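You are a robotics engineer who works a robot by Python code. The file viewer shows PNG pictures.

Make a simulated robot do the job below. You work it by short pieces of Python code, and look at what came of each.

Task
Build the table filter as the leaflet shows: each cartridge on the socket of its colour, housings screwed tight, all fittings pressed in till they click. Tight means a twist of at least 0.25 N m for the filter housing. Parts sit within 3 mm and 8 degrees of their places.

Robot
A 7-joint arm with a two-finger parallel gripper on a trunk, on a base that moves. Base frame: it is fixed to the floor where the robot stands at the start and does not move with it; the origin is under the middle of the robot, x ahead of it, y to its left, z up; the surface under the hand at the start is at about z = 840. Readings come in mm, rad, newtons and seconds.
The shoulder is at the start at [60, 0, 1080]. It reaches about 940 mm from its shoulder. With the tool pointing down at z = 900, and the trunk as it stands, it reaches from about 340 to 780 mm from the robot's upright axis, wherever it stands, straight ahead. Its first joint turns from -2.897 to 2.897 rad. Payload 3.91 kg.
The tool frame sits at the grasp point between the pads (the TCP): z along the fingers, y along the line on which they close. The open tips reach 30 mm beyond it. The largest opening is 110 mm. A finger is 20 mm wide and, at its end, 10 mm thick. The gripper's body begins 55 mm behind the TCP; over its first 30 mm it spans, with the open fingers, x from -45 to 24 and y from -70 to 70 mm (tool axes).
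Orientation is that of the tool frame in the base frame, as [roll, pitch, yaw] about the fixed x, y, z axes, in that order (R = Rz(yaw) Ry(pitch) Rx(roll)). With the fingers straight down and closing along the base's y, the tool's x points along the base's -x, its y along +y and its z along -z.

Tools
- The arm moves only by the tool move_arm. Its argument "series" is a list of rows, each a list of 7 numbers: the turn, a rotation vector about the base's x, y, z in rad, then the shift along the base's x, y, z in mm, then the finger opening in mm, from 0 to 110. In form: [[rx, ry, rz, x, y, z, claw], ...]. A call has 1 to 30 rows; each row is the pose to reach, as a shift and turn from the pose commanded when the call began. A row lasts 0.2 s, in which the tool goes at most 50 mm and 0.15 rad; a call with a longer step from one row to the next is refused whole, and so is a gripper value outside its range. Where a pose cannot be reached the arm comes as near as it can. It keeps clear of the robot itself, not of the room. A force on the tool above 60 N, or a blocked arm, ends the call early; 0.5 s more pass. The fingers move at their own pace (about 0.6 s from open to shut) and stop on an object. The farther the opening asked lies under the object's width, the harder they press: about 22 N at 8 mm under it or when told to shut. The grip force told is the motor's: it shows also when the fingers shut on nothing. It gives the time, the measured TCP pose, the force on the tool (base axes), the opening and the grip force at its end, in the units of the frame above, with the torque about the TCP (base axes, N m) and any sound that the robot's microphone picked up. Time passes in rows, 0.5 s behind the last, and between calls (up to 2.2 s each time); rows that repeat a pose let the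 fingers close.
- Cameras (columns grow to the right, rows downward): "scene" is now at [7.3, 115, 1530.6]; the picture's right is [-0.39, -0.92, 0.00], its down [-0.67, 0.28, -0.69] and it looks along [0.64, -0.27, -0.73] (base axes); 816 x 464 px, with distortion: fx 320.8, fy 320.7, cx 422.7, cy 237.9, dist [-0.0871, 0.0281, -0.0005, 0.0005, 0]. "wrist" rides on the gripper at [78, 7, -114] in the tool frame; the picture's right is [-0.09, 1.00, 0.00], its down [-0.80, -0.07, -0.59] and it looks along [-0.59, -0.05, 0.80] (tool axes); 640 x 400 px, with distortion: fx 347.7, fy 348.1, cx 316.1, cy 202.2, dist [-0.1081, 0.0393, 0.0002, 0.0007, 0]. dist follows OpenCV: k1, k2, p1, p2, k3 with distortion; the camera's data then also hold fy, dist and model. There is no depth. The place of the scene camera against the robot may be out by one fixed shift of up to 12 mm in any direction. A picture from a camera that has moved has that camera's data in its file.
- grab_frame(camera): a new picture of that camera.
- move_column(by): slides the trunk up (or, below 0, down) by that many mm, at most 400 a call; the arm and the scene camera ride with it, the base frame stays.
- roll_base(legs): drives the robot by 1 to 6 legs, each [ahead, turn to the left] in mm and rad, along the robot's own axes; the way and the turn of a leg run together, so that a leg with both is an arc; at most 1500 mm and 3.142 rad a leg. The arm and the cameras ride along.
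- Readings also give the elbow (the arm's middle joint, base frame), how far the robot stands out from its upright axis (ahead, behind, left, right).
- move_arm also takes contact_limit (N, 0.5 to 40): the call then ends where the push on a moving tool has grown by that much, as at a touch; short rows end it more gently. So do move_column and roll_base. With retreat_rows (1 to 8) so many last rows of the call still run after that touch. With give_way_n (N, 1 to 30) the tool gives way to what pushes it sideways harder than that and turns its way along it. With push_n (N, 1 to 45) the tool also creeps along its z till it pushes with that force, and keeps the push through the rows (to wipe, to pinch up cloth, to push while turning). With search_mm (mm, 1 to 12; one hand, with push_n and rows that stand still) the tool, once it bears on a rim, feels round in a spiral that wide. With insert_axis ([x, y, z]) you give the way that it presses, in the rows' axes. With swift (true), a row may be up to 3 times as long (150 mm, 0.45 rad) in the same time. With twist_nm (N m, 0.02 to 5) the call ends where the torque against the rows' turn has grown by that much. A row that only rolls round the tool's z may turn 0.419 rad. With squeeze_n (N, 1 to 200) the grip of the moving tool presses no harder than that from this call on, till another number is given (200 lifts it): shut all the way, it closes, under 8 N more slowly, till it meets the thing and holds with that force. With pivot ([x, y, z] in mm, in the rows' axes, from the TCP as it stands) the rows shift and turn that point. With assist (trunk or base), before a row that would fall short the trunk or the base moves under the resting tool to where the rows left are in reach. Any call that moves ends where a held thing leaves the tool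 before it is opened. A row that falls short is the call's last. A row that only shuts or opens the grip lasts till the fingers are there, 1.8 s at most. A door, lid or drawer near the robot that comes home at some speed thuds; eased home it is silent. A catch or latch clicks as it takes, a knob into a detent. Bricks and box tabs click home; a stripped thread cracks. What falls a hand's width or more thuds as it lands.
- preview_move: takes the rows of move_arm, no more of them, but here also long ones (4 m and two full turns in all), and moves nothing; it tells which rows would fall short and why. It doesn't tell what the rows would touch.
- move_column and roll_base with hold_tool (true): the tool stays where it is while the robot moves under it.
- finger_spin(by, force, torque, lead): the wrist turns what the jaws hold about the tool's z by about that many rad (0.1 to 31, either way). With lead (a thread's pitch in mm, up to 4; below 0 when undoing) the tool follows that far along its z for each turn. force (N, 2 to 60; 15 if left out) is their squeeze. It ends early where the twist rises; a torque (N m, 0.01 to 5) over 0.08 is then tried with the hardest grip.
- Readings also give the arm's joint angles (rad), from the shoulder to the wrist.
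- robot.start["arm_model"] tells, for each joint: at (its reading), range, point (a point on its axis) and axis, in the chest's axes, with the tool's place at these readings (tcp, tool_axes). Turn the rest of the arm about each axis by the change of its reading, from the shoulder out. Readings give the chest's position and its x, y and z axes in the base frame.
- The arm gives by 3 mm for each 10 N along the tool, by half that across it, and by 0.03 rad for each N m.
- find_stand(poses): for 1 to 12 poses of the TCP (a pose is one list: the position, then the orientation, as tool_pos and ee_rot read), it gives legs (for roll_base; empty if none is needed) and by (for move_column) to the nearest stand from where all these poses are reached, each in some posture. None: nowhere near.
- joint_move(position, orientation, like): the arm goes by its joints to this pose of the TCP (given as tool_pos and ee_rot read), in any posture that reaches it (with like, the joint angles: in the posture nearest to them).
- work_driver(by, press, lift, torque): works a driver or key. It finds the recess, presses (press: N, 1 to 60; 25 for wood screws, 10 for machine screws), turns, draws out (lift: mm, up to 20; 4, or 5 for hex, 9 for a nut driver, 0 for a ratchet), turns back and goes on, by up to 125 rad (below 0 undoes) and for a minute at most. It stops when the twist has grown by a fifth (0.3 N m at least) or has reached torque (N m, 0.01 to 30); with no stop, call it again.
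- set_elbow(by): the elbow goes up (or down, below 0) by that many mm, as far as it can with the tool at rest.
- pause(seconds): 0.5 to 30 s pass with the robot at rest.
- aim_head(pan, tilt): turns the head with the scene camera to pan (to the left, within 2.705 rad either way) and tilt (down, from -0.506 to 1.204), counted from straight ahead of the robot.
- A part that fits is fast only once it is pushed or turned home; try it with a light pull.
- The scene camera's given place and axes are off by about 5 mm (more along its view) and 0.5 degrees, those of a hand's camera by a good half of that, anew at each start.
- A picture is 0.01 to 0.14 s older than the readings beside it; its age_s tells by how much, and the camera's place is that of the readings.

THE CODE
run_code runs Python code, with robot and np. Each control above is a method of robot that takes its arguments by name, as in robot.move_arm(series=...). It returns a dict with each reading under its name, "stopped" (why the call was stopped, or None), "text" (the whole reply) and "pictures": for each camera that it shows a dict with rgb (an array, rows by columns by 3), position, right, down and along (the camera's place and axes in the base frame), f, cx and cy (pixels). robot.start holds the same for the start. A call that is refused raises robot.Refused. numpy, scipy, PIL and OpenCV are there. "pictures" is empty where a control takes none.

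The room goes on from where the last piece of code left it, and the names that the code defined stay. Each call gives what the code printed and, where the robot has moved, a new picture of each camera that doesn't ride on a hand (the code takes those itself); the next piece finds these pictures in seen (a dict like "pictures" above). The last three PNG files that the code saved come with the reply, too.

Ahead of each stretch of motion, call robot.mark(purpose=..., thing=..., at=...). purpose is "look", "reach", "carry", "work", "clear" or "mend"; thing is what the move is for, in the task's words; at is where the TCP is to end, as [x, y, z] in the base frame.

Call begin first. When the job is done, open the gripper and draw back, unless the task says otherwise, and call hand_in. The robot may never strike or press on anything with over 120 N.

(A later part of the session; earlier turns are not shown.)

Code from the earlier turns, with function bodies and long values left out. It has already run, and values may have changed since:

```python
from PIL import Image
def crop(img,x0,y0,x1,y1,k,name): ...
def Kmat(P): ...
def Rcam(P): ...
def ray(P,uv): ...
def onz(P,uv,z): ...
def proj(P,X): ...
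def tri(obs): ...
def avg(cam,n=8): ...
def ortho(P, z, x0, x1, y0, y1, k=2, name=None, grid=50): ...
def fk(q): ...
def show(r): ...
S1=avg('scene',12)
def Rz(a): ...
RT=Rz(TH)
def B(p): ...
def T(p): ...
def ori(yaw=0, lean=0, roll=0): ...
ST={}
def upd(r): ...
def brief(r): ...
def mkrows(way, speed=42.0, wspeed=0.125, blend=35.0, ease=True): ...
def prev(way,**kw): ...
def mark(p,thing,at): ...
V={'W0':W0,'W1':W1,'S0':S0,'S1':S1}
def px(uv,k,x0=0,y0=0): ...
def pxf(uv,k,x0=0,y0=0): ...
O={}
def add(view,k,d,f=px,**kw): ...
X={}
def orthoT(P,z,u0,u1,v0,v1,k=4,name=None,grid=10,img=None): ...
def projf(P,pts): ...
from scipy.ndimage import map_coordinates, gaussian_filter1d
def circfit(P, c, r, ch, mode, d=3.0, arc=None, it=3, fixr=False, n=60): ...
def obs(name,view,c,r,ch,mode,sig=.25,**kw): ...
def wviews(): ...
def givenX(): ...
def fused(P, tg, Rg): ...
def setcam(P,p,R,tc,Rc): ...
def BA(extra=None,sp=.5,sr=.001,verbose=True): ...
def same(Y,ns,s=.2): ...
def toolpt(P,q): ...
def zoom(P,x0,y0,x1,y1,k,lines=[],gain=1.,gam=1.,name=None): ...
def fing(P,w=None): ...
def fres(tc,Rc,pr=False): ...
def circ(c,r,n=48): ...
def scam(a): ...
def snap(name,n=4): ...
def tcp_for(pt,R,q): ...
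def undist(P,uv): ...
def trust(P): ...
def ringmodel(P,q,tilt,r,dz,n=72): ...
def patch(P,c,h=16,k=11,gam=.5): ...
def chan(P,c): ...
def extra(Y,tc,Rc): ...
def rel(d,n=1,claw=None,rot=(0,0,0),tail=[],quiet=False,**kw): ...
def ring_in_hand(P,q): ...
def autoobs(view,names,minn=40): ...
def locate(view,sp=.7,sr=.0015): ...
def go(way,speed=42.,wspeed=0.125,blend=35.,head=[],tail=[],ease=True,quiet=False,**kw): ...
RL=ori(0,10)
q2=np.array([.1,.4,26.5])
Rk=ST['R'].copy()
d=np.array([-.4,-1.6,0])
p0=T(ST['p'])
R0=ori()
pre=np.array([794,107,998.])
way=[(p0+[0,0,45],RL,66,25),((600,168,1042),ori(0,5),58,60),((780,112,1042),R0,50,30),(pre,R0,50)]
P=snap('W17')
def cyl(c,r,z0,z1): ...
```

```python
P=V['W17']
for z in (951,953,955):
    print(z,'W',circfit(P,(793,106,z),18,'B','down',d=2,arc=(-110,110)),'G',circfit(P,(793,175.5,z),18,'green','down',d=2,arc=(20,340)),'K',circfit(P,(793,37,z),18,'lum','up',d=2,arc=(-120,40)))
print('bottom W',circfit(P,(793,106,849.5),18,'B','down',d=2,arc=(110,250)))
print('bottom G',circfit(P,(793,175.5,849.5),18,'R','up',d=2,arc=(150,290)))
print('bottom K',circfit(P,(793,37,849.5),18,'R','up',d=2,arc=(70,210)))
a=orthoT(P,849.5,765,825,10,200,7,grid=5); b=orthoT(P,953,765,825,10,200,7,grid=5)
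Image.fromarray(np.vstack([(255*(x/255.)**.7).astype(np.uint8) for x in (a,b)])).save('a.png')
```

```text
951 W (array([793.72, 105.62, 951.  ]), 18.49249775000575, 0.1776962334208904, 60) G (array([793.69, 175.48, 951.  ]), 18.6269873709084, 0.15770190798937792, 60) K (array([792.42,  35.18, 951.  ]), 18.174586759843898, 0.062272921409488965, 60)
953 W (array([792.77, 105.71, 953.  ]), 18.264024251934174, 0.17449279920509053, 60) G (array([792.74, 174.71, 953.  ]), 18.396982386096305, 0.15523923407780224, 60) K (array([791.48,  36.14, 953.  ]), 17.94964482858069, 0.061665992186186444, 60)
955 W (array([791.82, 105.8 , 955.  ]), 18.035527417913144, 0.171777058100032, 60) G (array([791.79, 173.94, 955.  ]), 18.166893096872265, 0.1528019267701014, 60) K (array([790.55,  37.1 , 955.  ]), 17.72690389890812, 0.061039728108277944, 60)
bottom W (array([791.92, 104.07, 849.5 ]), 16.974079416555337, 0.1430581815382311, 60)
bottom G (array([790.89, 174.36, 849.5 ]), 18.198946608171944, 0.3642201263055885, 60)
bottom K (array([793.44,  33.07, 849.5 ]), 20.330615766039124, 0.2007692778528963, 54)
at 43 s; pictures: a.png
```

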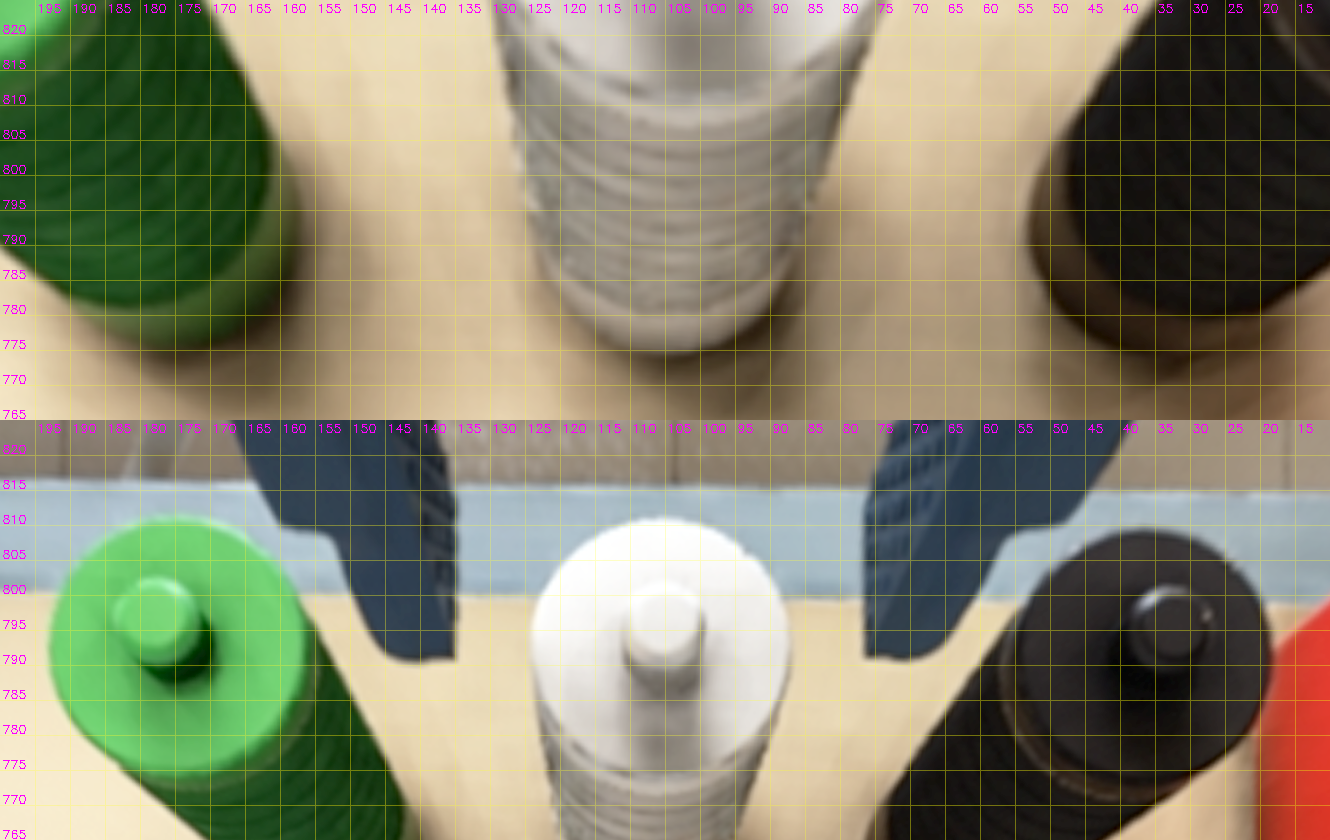

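```python
CART={'white':np.array([792.9,105.6]),'black':np.array([791.7,35.8]),'green':np.array([793.,174.9])}
trust(V['W17']); g=np.r_[CART['white'],942.]
mark('reach','white cartridge',g)
go([(g+[0,0,35],R0,50,5),(g,R0,50)],speed=25,tail=[0],squeeze_n=40)
P=snap('W18'); print(T(P['fp']))
print('top',circfit(P,(793,105.6,952.5),18,'B','down',d=2,arc=(150,210)))
print('G',circfit(P,(793,175,952.5),18,'green','down',d=2,arc=(20,340)))
zoom(P,0,0,640,300,2.3,cyl(CART['white'],18,849.5,952.5)+cyl(CART['green'],18,849.5,952.5)+cyl(CART['black'],18,849.5,952.5),name='c.png')
```

```text
t=45.2 uvz [792.46 104.83 941.9 ] rpy [-0.09  0.23 -0.01] F [-0.22  0.03  0.  ] M [ 0.01  0.06 -0.02] w 37.2 g 21.9 stop: None ["joints allow a turn about the tool's z of: [3.491, -3.316]"]
[792.92 104.87 941.89]
top (array([794.56, 105.15, 952.5 ]), 19.660437210467073, 0.28776410616936793, 53)
G (array([792.76, 174.86, 952.5 ]), 18.41167172388367, 0.1991769910607986, 60)
at 45 s; pictures: scene, c.png
```

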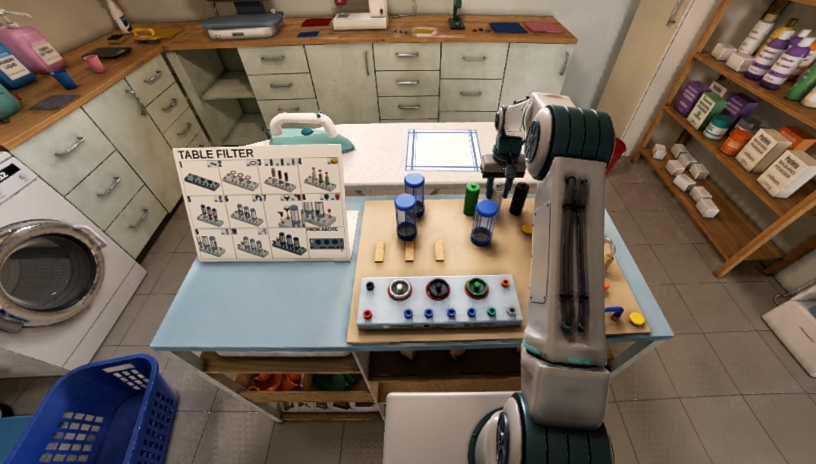

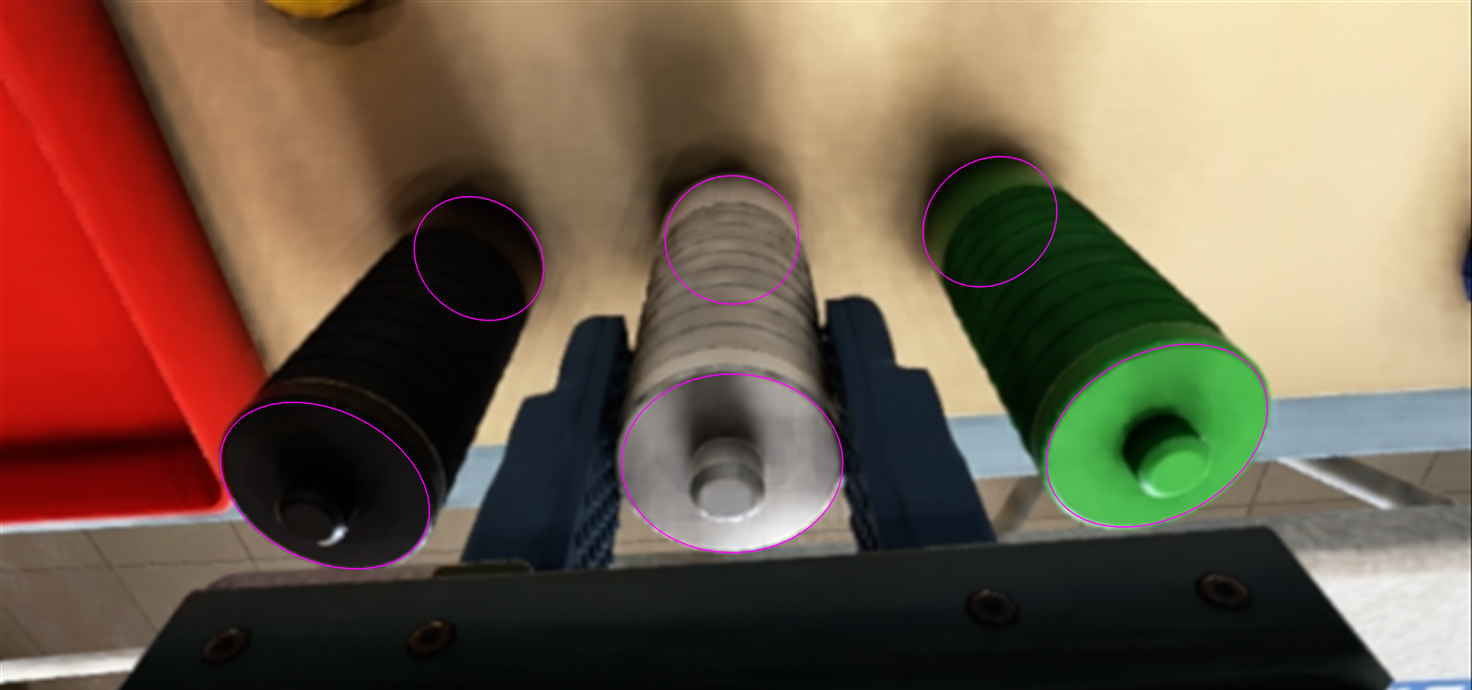

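```python
def toolq(P,pt): return P['fR'].T@(B(pt)-P['fp'])
qb=np.array([0,.4,92.4])
ST['p']=V['W18']['fp'].copy(); ST['R']=R0.copy(); p0=T(ST['p'])
s_=X['sW']; tgt=tcp_for([s_[0],s_[1],905],R0,qb)
way=[(p0+[0,0,155],R0,0,40),((600,292,1097),R0,0,70),(tgt+[0,0,40],R0,0,25),(tgt,R0,0)]
prev(way)
mark('carry','white cartridge',tgt-[0,0,25])
go(way)
P=snap('W19'); print(tgt,T(P['fp']))
autoobs('W19',['pB1','pB2','pB3','pB4','pR','pK','sG'],30); locate('W19')
cb=T(toolpt(P,qb)[0]); print('bottom',cb,circfit(P,cb,18,'lum','down',d=2,arc=(110,250),fixr=True))
zoom(P,0,0,640,300,2.3,[circ(cb,18),circ(X['sW'],22)],name='c.png')
```

```text
16 every row is in reach
t=49.0 uvz [508.48 381.66 999.2 ] rpy [-0.09  0.11 -0.01] F [ 0.19 -0.25 -0.2 ] M [-0.01  0.01  0.  ] w 37.2 g 21.7 stop: None ["joints allow a turn about the tool's z of: [2.618, -4.538]"]
[508.59 380.05 997.4 ] [508.74 381.38 999.43]
pB1 fail
pB2 [ 0.88 -1.08] r=5.23 sg=0.08 n=31 
pB3 [ 0.66 -1.35] r=5.13 sg=0.11 n=50 
pB4 [ 0.64 -1.59] r=5.09 sg=0.12 n=60 
pR fail
pK [ 0.73 -0.66] r=4.97 sg=0.20 n=60 
sG [ 1.05 -1.24] r=22.02 sg=0.09 n=60 
W19 shift [-0.56  0.73 -0.62] rot [ 0.59 -0.35 -0.71] res [-0.94 -0.36  0.92  0.25  0.2  -0.01 -0.12 -0.59  0.1  -0.03] TCP [508.18 382.11 998.81] rpy [-0.03  0.12 -0.07]
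bottom [507.99 382.47 906.41] (array([507.25, 382.58, 906.41]), 18, 0.2842660941754926, 58)
at 49 s; pictures: scene, c.png
```

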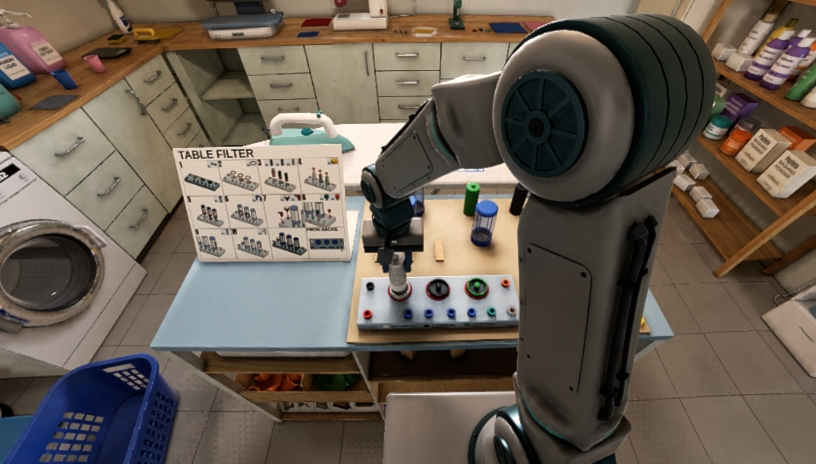

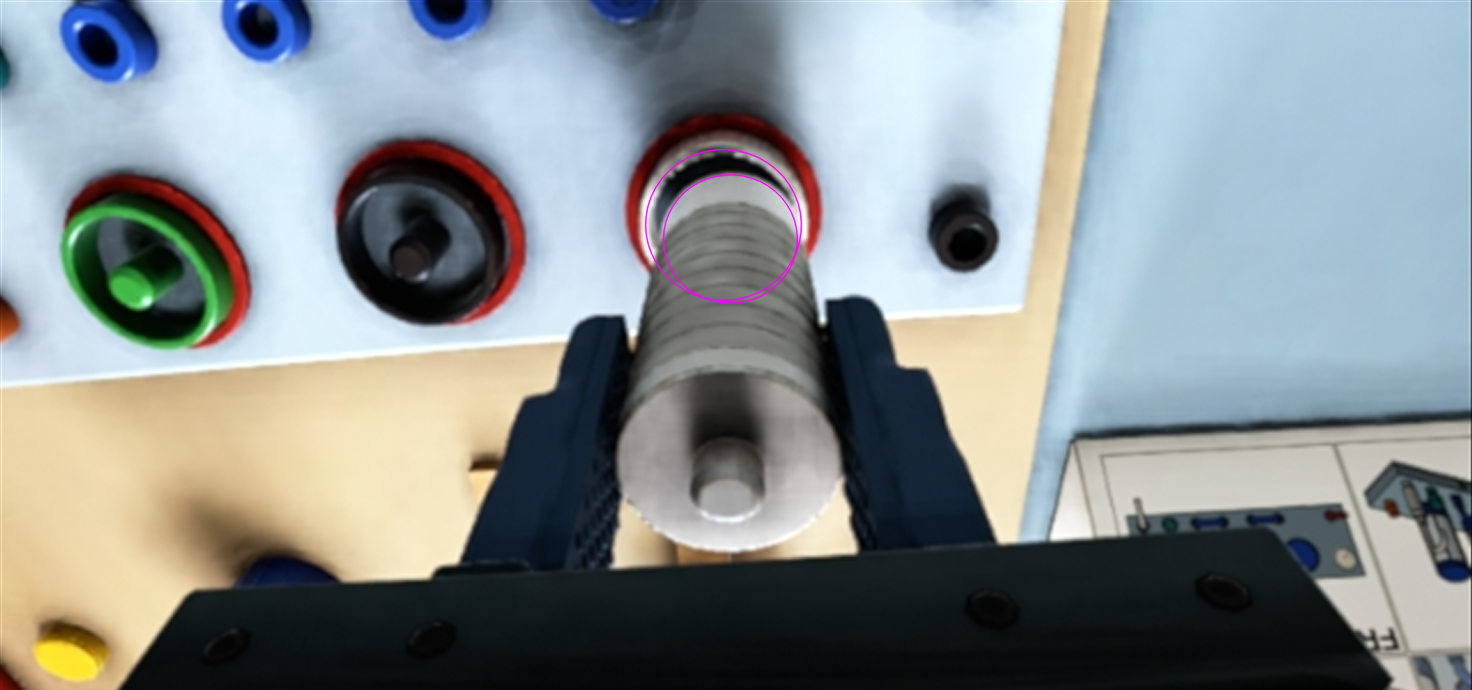

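```python
trust(V['W19']); p0=T(ST['p']); Rk=ST['R'].copy()
d=np.array([.7,-1.7,0])
mark('carry','white cartridge',p0+d+[0,0,-27])
go([(p0+d+[0,0,-4],Rk,0,1),(p0+d+[0,0,-29],Rk,0)],speed=4,contact_limit=8)
P=snap('W20'); autoobs('W20',['pB1','pB2','pB3','pB4','pK','sG'],30); locate('W20')
cb=T(toolpt(P,qb)[0]); print('bottom',cb)
zoom(P,200,20,440,260,4,[],name='c.png')
```

```text
t=51.3 uvz [508.47 379.13 971.3 ] rpy [-0.21  0.23 -0.01] F [-0.47  0.16  6.  ] M [-0.13 -0.04  0.01] w 37.2 g 21.7 stop: None ["joints allow a turn about the tool's z of: [3.491, -4.538]"]
pB1 fail
pB2 [ 0.51 -0.76] r=5.21 sg=0.12 n=37 
pB3 [ 0.12 -1.22] r=5.18 sg=0.11 n=60 
pB4 [ 0.11 -1.66] r=5.17 sg=0.10 n=50 
pK [ 0.57 -0.1 ] r=5.07 sg=0.16 n=60 
sG [ 0.73 -1.46] r=22.08 sg=0.17 n=53 
W20 shift [-0.11  0.42 -1.05] rot [ 0.45 -0.36 -0.03] res [-0.39 -0.29  0.53  0.1   0.4   0.26 -0.49 -0.89 -0.13 -0.06] TCP [508.51 379.58 970.72] rpy [-0.14  0.14 -0.08]
bottom [508.29 379.76 878.32]
at 51 s; pictures: scene, c.png
```

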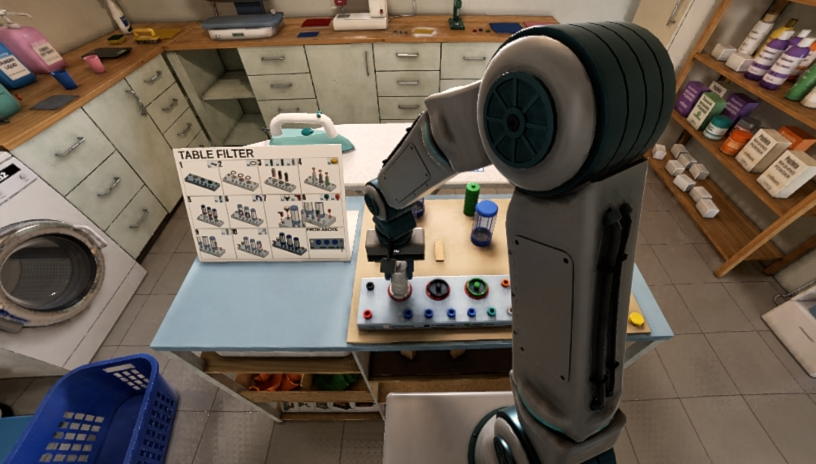

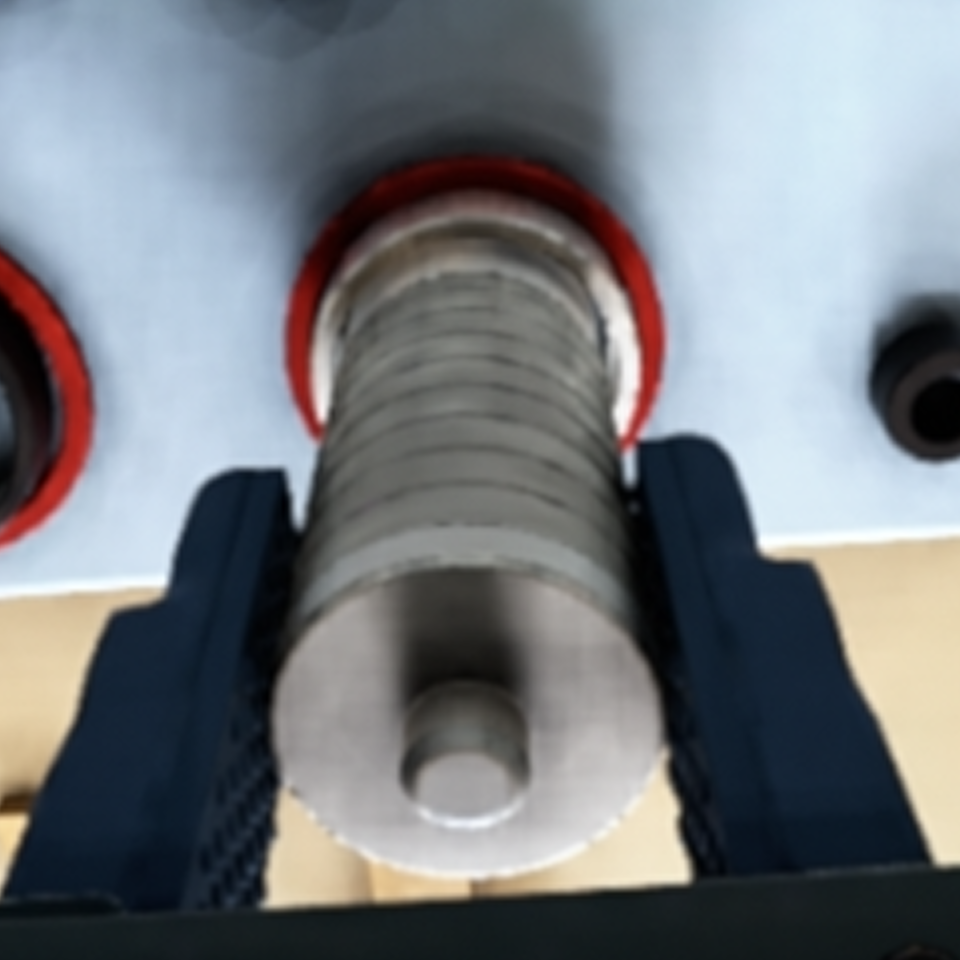

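```python
mark('work','white cartridge',T(ST['p'])+[0,0,-1])
rel([0,0,-4.5],3,tail=[0])
P=snap('W21'); autoobs('W21',['pB2','pB3','pB4','pK','sG'],30); locate('W21')
for v in ('W19','W20','W21'):
    Q=V[v]; ct=T(toolpt(Q,[0,.4,-10.5])[0]); c,rr,sg,n=circfit(Q,ct,18,'lum','up',d=1.5,arc=(150,210),fixr=True); print(v,ct,c-ct,sg)
zoom(P,200,20,440,260,4,[],name='c.png')
```

```text
t=52.2 uvz [508.31 379.61 971.1 ] rpy [-0.09  0.   -0.13] F [-0.57 -0.82 16.3 ] M [-0.12  0.09  0.  ] w 37.2 g 21.8 stop: None ["joints allow a turn about the tool's z of: [3.491, -4.538]"]
pB2 [ 0.19 -0.41] r=5.23 sg=0.12 n=37 
pB3 [-0.34 -0.66] r=5.17 sg=0.12 n=60 
pB4 [-0.43 -1.07] r=5.16 sg=0.04 n=47 
pK [0.58 0.48] r=5.04 sg=0.16 n=60 
sG [ 0.12 -0.87] r=22.04 sg=0.13 n=52 
W21 shift [ 0.17 -0.02 -1.22] rot [-0.17 -0.15  1.13] res [-0.49 -0.01  0.48  0.32  0.26  0.6  -0.12 -0.99 -0.25 -0.54] TCP [508.27 379.84 970.57] rpy [-0.09 -0.04 -0.09]
W19 [ 508.2   382.52 1009.31] [-0.9   0.18  0.  ] 0.6116996269782619
W20 [508.54 380.   981.22] [-0.91  0.49  0.  ] 0.7282332016390708
W21 [508.26 380.25 981.07] [-1.1   0.25  0.  ] 0.6772004853188988
at 52 s; pictures: scene, c.png
```

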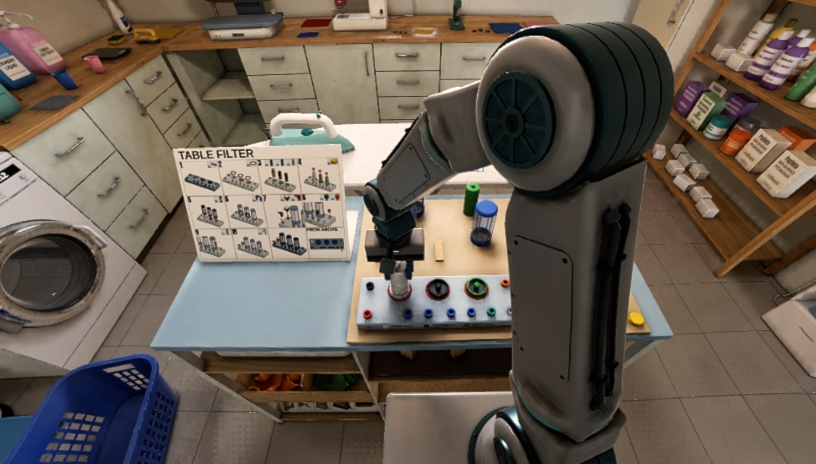

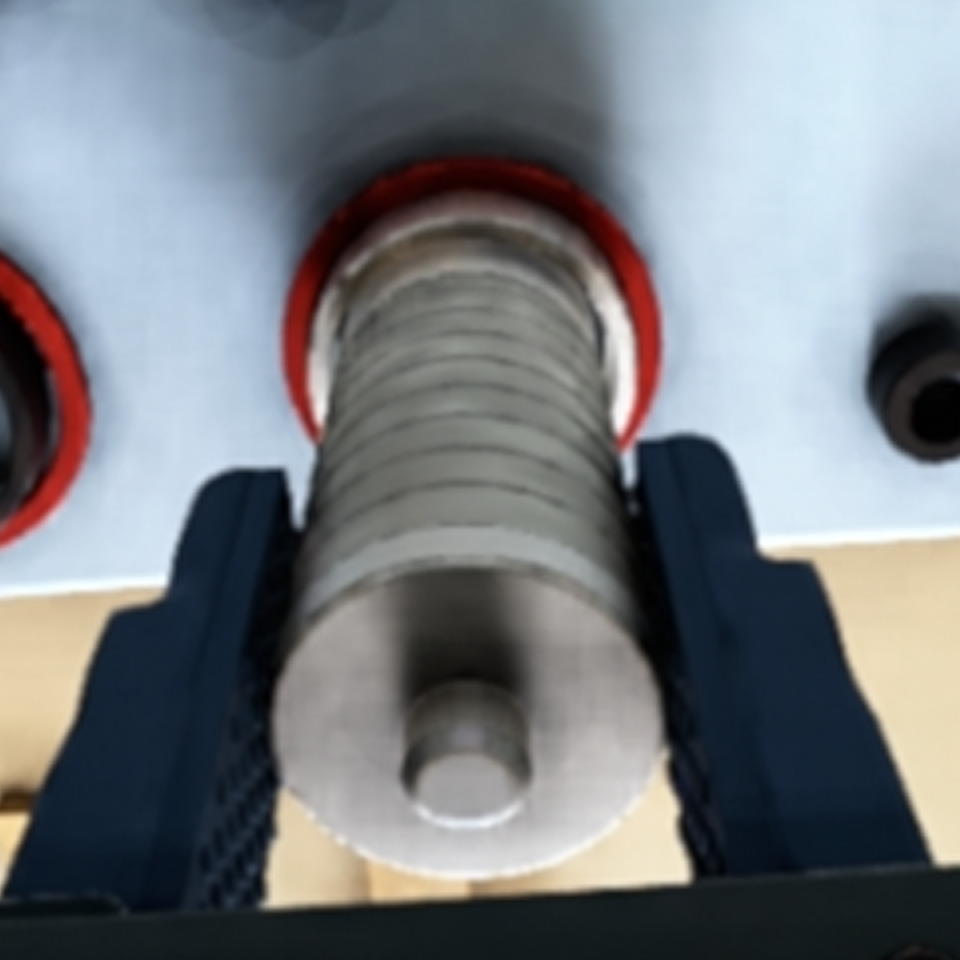

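```python
mark('work','white cartridge',T(ST['p'])+[0,0,1])
rel([0,0,9.0],3,tail=[0,0])
P=snap('W22'); autoobs('W22',['pB2','pB3','pB4','pK','sG'],30); locate('W22')
```

```text
t=53.3 uvz [508.7  381.31 973.6 ] rpy [-0.02  0.11 -0.13] F [-0.   -1.26 -0.7 ] M [-0.02  0.02  0.  ] w 37.2 g 22.1 stop: None ['mean force: [-0.08, -0.08, -0.4]', "joints allow a turn about the tool's z of: [3.491, -4.538]"]
pB2 [0.34 0.55] r=5.23 sg=0.08 n=37 
pB3 [-0.12  0.28] r=5.14 sg=0.10 n=60 
pB4 [-0.17  0.05] r=5.10 sg=0.14 n=60 
pK [0.33 0.63] r=5.05 sg=0.21 n=60 
sG [0.14 0.25] r=22.03 sg=0.12 n=55 
W22 shift [-0.01 -0.47 -0.47] rot [-0.04 -0.1   0.91] res [-0.51 -0.17  0.53  0.26 -0.14  0.28 -0.71 -0.92 -0.07 -0.23] TCP [508.48 380.46 973.4 ] rpy [-0.05  0.13 -0.08]
at 53 s; pictures: scene
```

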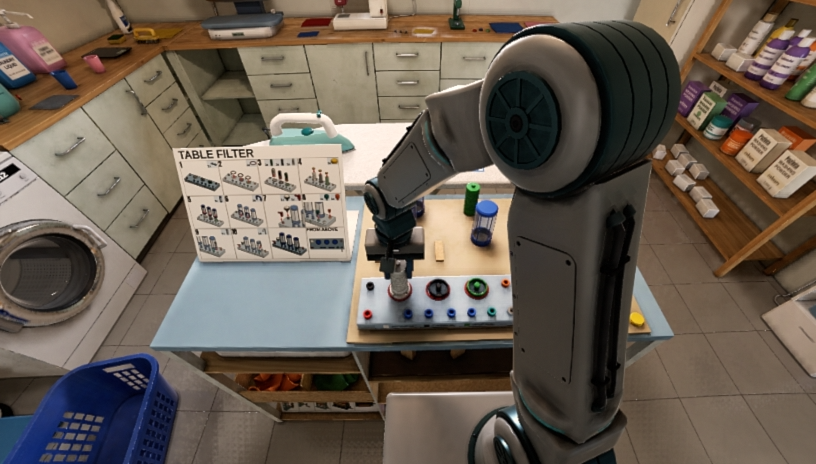

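```python
def edgeline(P,z,p0,p1,ch,sign,d=4.,n=30):
    I=chan(P,ch); p0=np.r_[p0,z];p1=np.r_[p1,z]; t=(p1-p0)/np.linalg.norm(p1-p0); nr=np.array([t[1],-t[0],0]); out=[]
    for a in np.linspace(0,1,n):
        ts=np.linspace(-d,d,61); pts=p0+(p1-p0)*a+ts[:,None]*nr; uv=projf(P,pts@RT.T)
        val=map_coordinates(I,[uv[:,1],uv[:,0]],order=3,mode='nearest'); s=sign*gaussian_filter1d(val,1.,order=1,mode='nearest'); w=np.clip(s-.5*s.max(),0,None)
        out.append((w*ts).sum()/(w.sum()+1e-9))
    return np.median(out),np.std(out)
for z in (847,849.5,852):
    print('mat far edge',z,[(v,np.round(edgeline(V[v],z,(853,a),(853,b),'yel',-1,d=6),2)) for v,a,b in (('W3',200,260),('W17',245,275),('W18',255,290))])
for z in (877,879,881):
    print('base far edge',z,[(v,np.round(edgeline(V[v],z,(546,a),(546,b),'yel',1),2)) for v,a,b in (('W2',235,255),('W8',235,255),('W11',232,245),('W19',235,255),('W21',235,255))])
```

```text
mat far edge 847 [('W3', array([3.4 , 0.21])), ('W17', array([3.04, 0.15])), ('W18', array([3.46, 2.31]))]
mat far edge 849.5 [('W3', array([0.54, 0.27])), ('W17', array([1.77, 0.13])), ('W18', array([1.92, 1.6 ]))]
mat far edge 852 [('W3', array([-2.44,  0.26])), ('W17', array([0.47, 0.12])), ('W18', array([0.28, 1.16]))]
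base far edge 877 [('W2', array([1.39, 0.19])), ('W8', array([3.17, 1.05])), ('W11', array([1.21, 2.14])), ('W19', array([1.7 , 0.15])), ('W21', array([1.72, 0.14]))]
base far edge 879 [('W2', array([0.68, 0.19])), ('W8', array([0.62, 0.84])), ('W11', array([0.73, 1.81])), ('W19', array([0.7 , 0.14])), ('W21', array([0.55, 0.14]))]
base far edge 881 [('W2', array([-0.04,  0.19])), ('W8', array([-2.67,  0.43])), ('W11', array([0.22, 1.68])), ('W19', array([-0.29,  0.13])), ('W21', array([-0.58,  0.12]))]
at 53 s; pictures: none, as the robot has not moved
```

```python
mark('carry','white cartridge',T(V['W22']['fp'])+[0,0,-3])
rel([0,0,-3.2],2,tail=[50])
ST['p']=B([508.5,380.4,970.4]); ST['R']=R0.copy(); p0=T(ST['p'])
g=np.r_[CART['black'],942.]
way=[(p0+[0,0,80],R0,50,28),(g+[0,0,100],R0,50,45),(g+[0,0,40],R0,50,5),(g,R0,50)]
prev(way)
mark('reach','black cartridge',g)
go(way,tail=[0])
P=snap('W23'); print(g,T(P['fp']))
print('G',circfit(P,(793,175,952.5),18,'green','down',d=2,arc=(20,340)))
zoom(P,0,0,640,300,2.3,cyl(CART['green'],18,849.5,952.5)+cyl(CART['black'],18,849.5,952.5),name='c.png',gam=.7)
```

```text
t=54.3 uvz [508.16 379.13 971.3 ] rpy [ 0.03  0.06 -0.13] F [ 0.76  0.57 -0.2 ] M [0.01 0.01 0.  ] w 50.3 g 0.1 stop: None ["joints allow a turn about the tool's z of: [3.491, -4.538]"]
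17 every row is in reach
t=58.6 uvz [793.06  35.51 942.  ] rpy [ 0.03  0.06 -0.07] F [-0.13  0.38 -0.1 ] M [-0.02  0.03 -0.02] w 37.5 g 21.5 stop: None ["joints allow a turn about the tool's z of: [3.665, -3.142]"]
[791.7  35.8 942. ] [792.85  35.25 942.01]
G (array([781.88, 197.13, 952.5 ]), 41.917399287852376, 0.06046477935011676, 5)
at 59 s; pictures: scene, c.png
```

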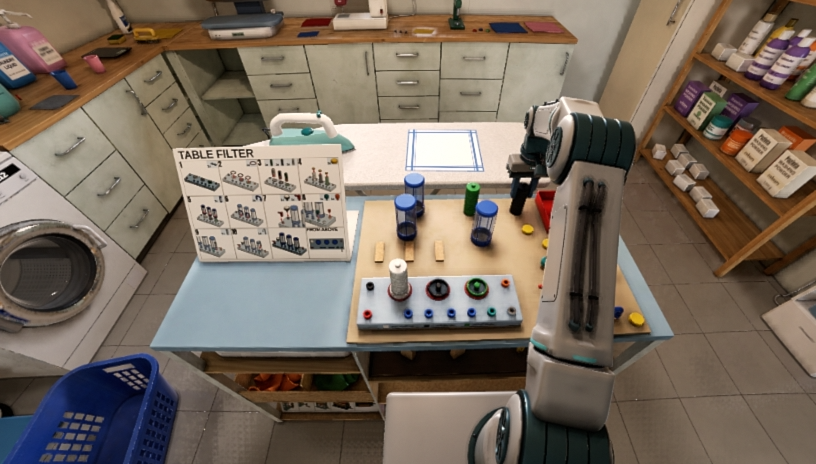

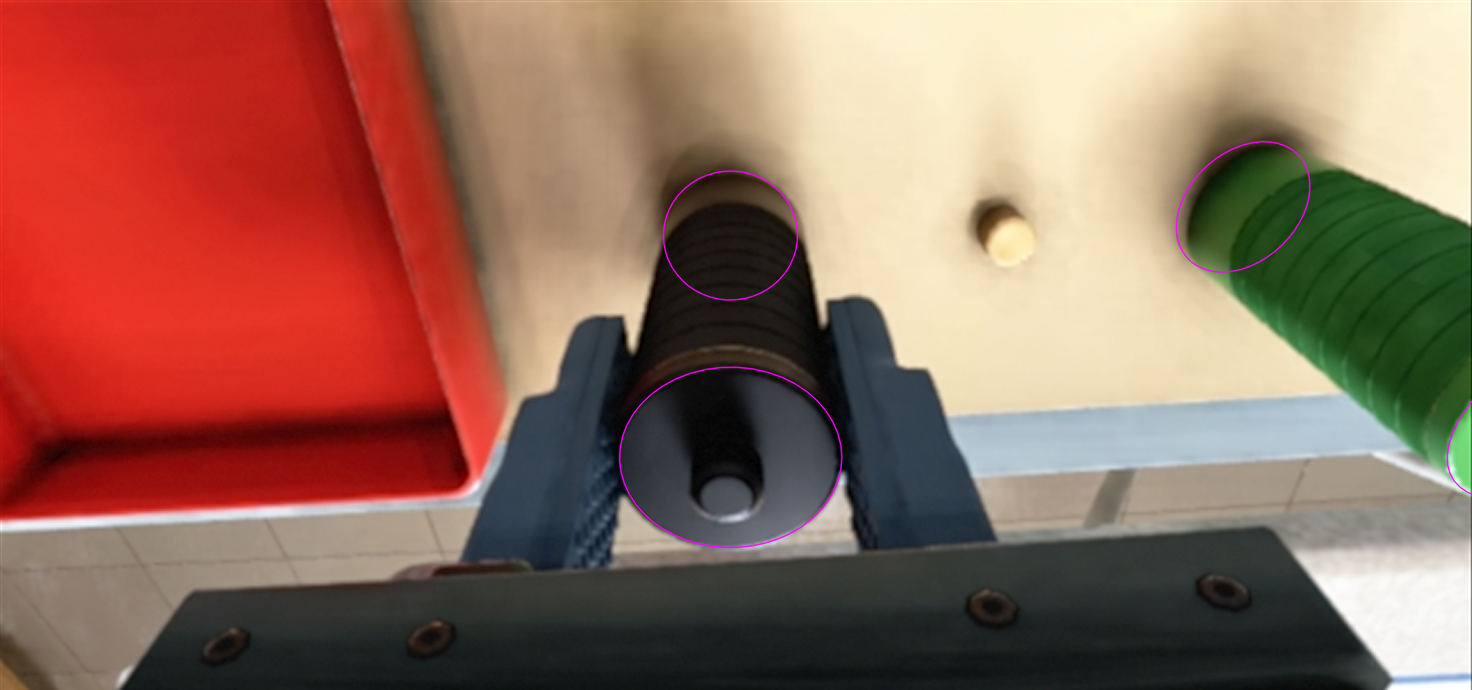

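```python
ST['p']=(V['W23']['fp']+B(g))/2; ST['R']=R0.copy(); p0=T(ST['p'])
s_=X['sK']; tgt=tcp_for([s_[0]+.4,s_[1]-1.2,905],R0,qb)
way=[(p0+[0,0,155],R0,0,40),((590,215,1097),R0,0,70),(tgt+[0,0,40],R0,0,25),(tgt,R0,0)]
mark('carry','black cartridge',tgt-[0,0,26])
go(way)
P=snap('W24'); print(tgt,T(P['fp']))
autoobs('W24',['pB3','pB4','pT','pW','pO','sG'],30); locate('W24')
cb=T(toolpt(P,qb)[0]); print('bottom',cb,s_)
zoom(P,0,0,640,300,2.3,[circ(cb,18),circ(X['sK'],22)],name='c.png',gam=.7)
```

```text
t=62.2 uvz [506.8  288.31 998.5 ] rpy [ 0.03  0.06 -0.13] F [-0.44  0.38 -1.  ] M [0. 0. 0.] w 37.5 g 22.1 stop: None ["joints allow a turn about the tool's z of: [2.793, -4.363]"]
[507.89 288.8  997.4 ] [506.44 287.99 998.24]
pB3 fail
pB4 [-0.87  0.14] r=5.36 sg=0.05 n=31 
pT [-0.68  0.02] r=5.18 sg=0.10 n=48 
pW [-0.63 -0.16] r=4.95 sg=0.10 n=60 
pO [-0.33  0.01] r=4.87 sg=0.08 n=60 
sG [-0.35  0.31] r=22.06 sg=0.12 n=60 
W24 shift [ 0.58 -0.41 -0.52] rot [ 0.07 -0.57 -0.11] res [-0.25 -0.24 -0.76 -0.28  0.53  0.18  0.17  0.19  0.26  0.64] TCP [507.02 287.58 997.71] rpy [ 0.05  0.08 -0.09]
bottom [506.9  288.06 905.31] [507.49 290.4  893.93]
at 62 s; pictures: scene, c.png
```

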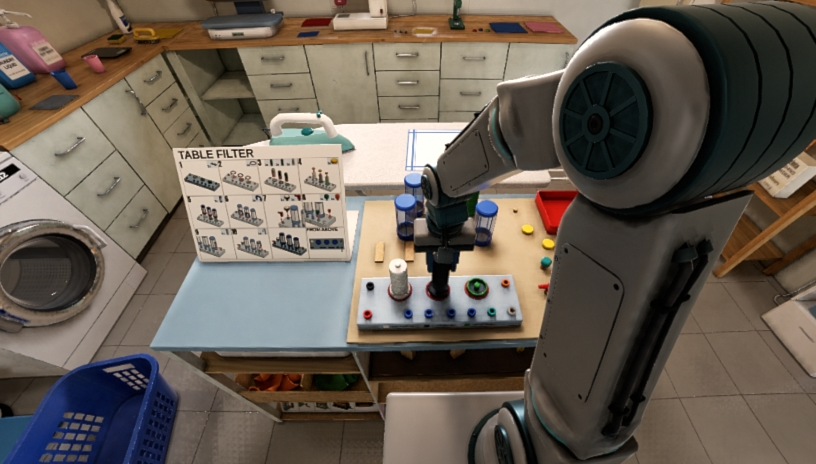

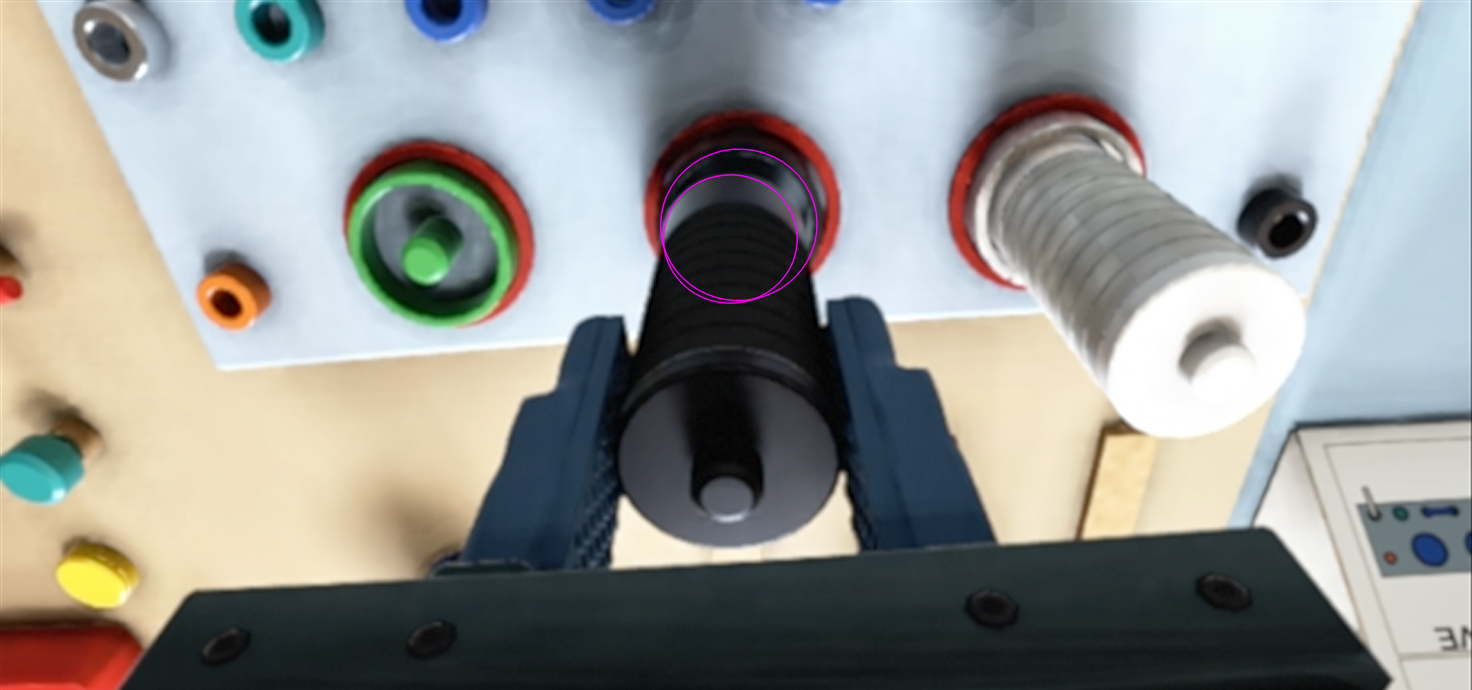

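```python
trust(V['W24']); p0=T(ST['p']); Rk=ST['R'].copy()
d=np.array([.6,2.1,0])
go([(p0+d+[0,0,-3.5],Rk,0,1),(p0+d+[0,0,-29.5],Rk,0)],speed=4.5,contact_limit=10)
P=snap('W25'); autoobs('W25',['pB4','pT','pW','pO','sG'],30); locate('W25')
cb=T(toolpt(P,qb)[0]); print('bottom',cb)
zoom(P,200,20,440,260,4,[],name='c.png',gam=.7)
```

```text
t=64.2 uvz [508.01 291.03 971.8 ] rpy [-0.09 -0.06 -0.13] F [-1.33  0.83  7.2 ] M [-0.09  0.05 -0.02] w 37.5 g 21.8 stop: None ["joints allow a turn about the tool's z of: [3.84, -4.363]"]
pB4 [-0.07 -0.28] r=5.30 sg=0.14 n=38 
pT [-0.19 -0.41] r=5.23 sg=0.13 n=60 
pW [-0.21 -0.76] r=4.98 sg=0.11 n=46 
pO [ 0.27 -0.62] r=4.95 sg=0.10 n=60 
sG [ 0.27 -0.1 ] r=22.10 sg=0.11 n=60 
W25 shift [ 0.16 -0.21 -0.82] rot [ 0.33 -0.41 -0.07] res [ 0.03 -0.19 -0.86 -0.38  0.47  0.21  0.3   0.38  0.21 -0.18] TCP [507.94 290.53 971.09] rpy [-0.12  0.08 -0.14]
bottom [507.81 290.75 878.69]
at 64 s; pictures: scene, c.png
```

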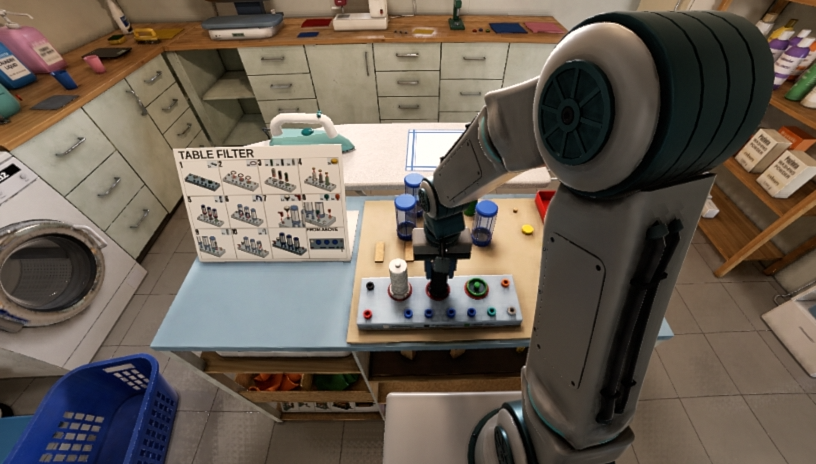

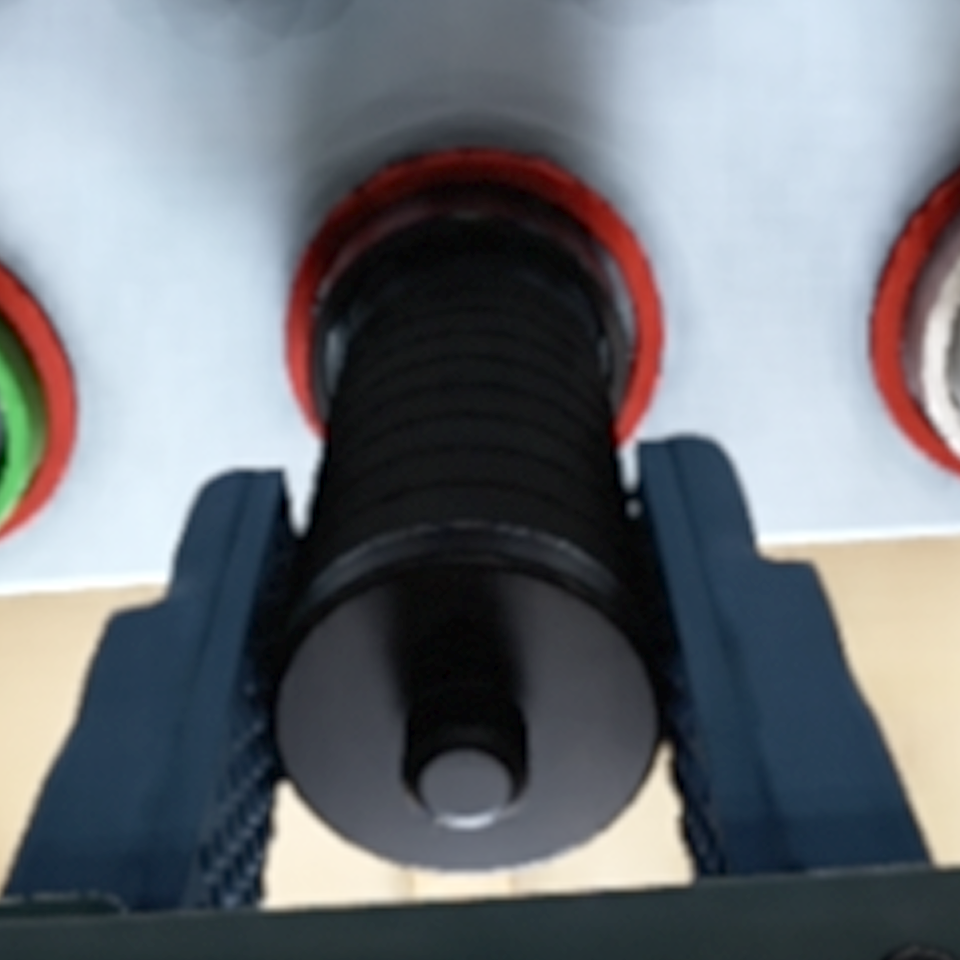

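```python
ST['p']=V['W25']['fp']+[0,0,-2.7]; ST['R']=R0.copy(); p0=T(ST['p'])
g=np.r_[CART['green'],942.]
way=[(p0+[0,0,82],R0,50,28),(g+[0,0,100],R0,50,45),(g+[0,0,40],R0,50,5),(g,R0,50)]
mark('reach','green cartridge',g)
go(way,head=[50],tail=[0])
P=snap('W26'); print(g,T(P['fp']))
print('G',circfit(P,(793,175,952.5),18,'green','down',d=2,arc=(20,340)))
zoom(P,0,0,640,300,2.3,cyl(CART['green'],18,849.5,952.5),name='c.png',gam=.7)
```

```text
t=69.2 uvz [793.86 174.81 942.2 ] rpy [-0.09 -0.06 -0.07] F [0.6  0.41 1.7 ] M [0.02 0.04 0.01] w 37.5 g 21.7 stop: None ["joints allow a turn about the tool's z of: [3.491, -3.491]"]
[793.  174.9 942. ] [793.05 174.54 941.98]
G (array([793.04, 174.76, 952.5 ]), 18.36314788221336, 0.22216261053510564, 49)
at 69 s; pictures: scene, c.png
```

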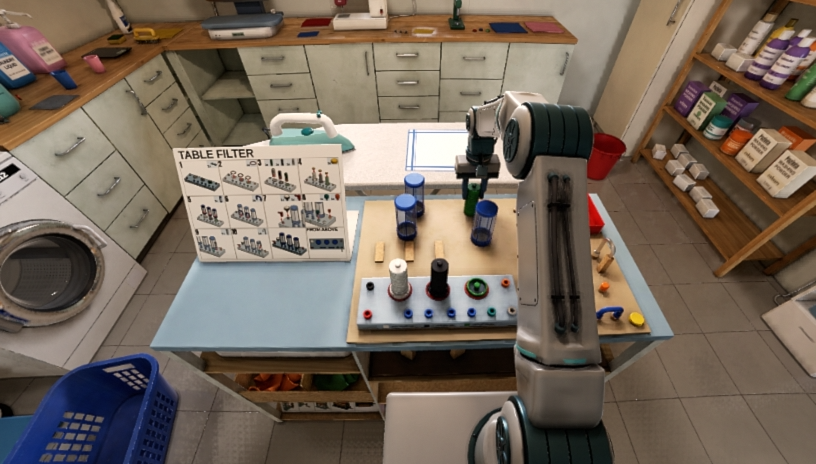

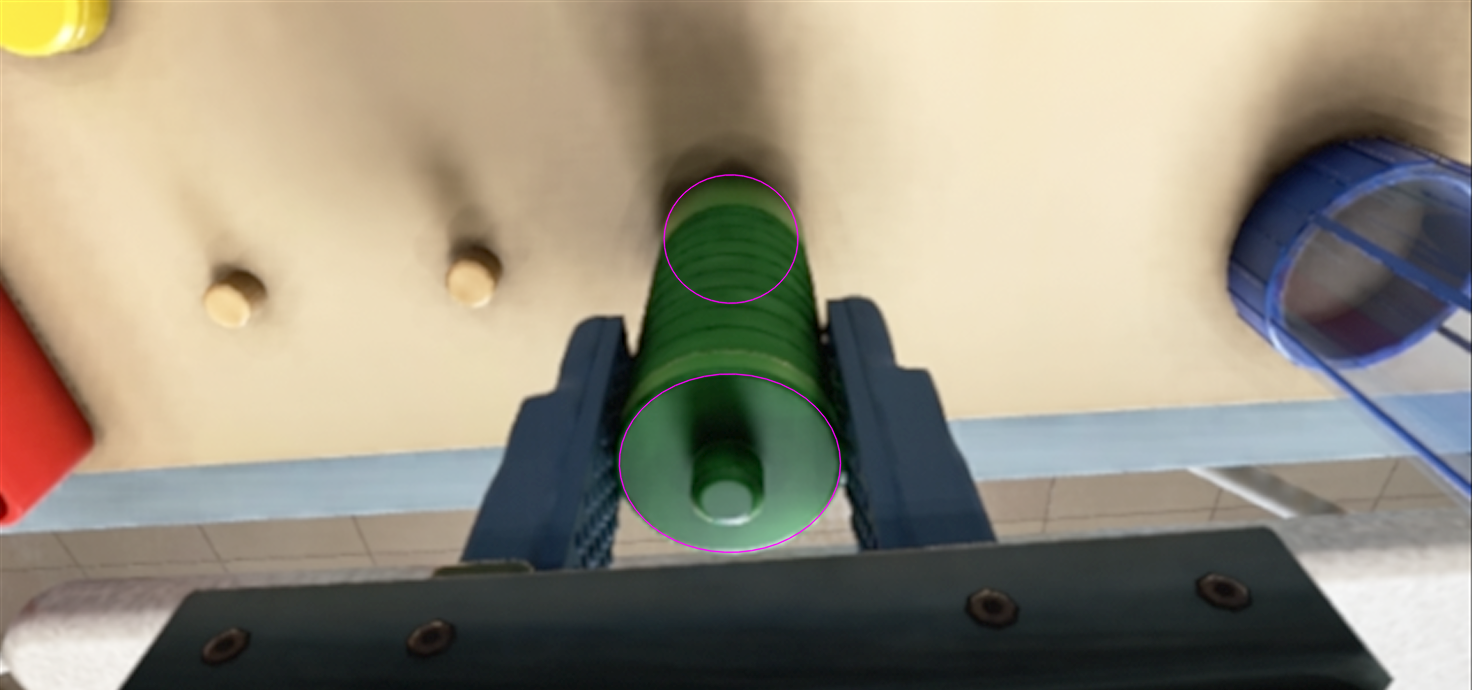

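```python
ST['p']=(V['W26']['fp']+B(g))/2; ST['R']=R0.copy(); p0=T(ST['p'])
s_=X['sG']; tgt=tcp_for([s_[0]+.5,s_[1],904.5],R0,qb)
way=[(p0+[0,0,155],R0,0,40),((575,195,1097),R0,0,60),(tgt+[0,0,40],R0,0,25),(tgt,R0,0)]
prev(way)
mark('carry','green cartridge',tgt-[0,0,26])
go(way)
P=snap('W27'); print(tgt,T(P['fp']))
autoobs('W27',['pT','pW','pO'],30); locate('W27')
cb=T(toolpt(P,qb)[0]); print('bottom',cb,s_)
zoom(P,0,0,640,300,2.3,[circ(cb,18),circ(X['sG'],22)],name='c.png',gam=.7)
```

```text
14 every row is in reach
t=72.4 uvz [507.89 198.72 996.5 ] rpy [-0.09 -0.06 -0.07] F [ 0.38 -0.82 -1.  ] M [ 0.01 -0.02 -0.02] w 37.5 g 22.0 stop: None ["joints allow a turn about the tool's z of: [3.142, -4.189]"]
[506.89 199.94 996.9 ] [507.95 198.63 995.78]
pT fail
pW [ 0.67 -0.09] r=4.64 sg=0.14 n=25 REJ
pO [0.06 0.2 ] r=5.01 sg=0.12 n=60 
W27 shift [-0.06 -0.16  0.03] rot [-0.07  0.06 -0.03] res [-0.08 -0.01] TCP [507.89 198.47 995.81] rpy [-0.12 -0.02 -0.06]
bottom [507.91 198.68 903.41] [506.39 200.34 893.88]
at 72 s; pictures: scene, c.png
```

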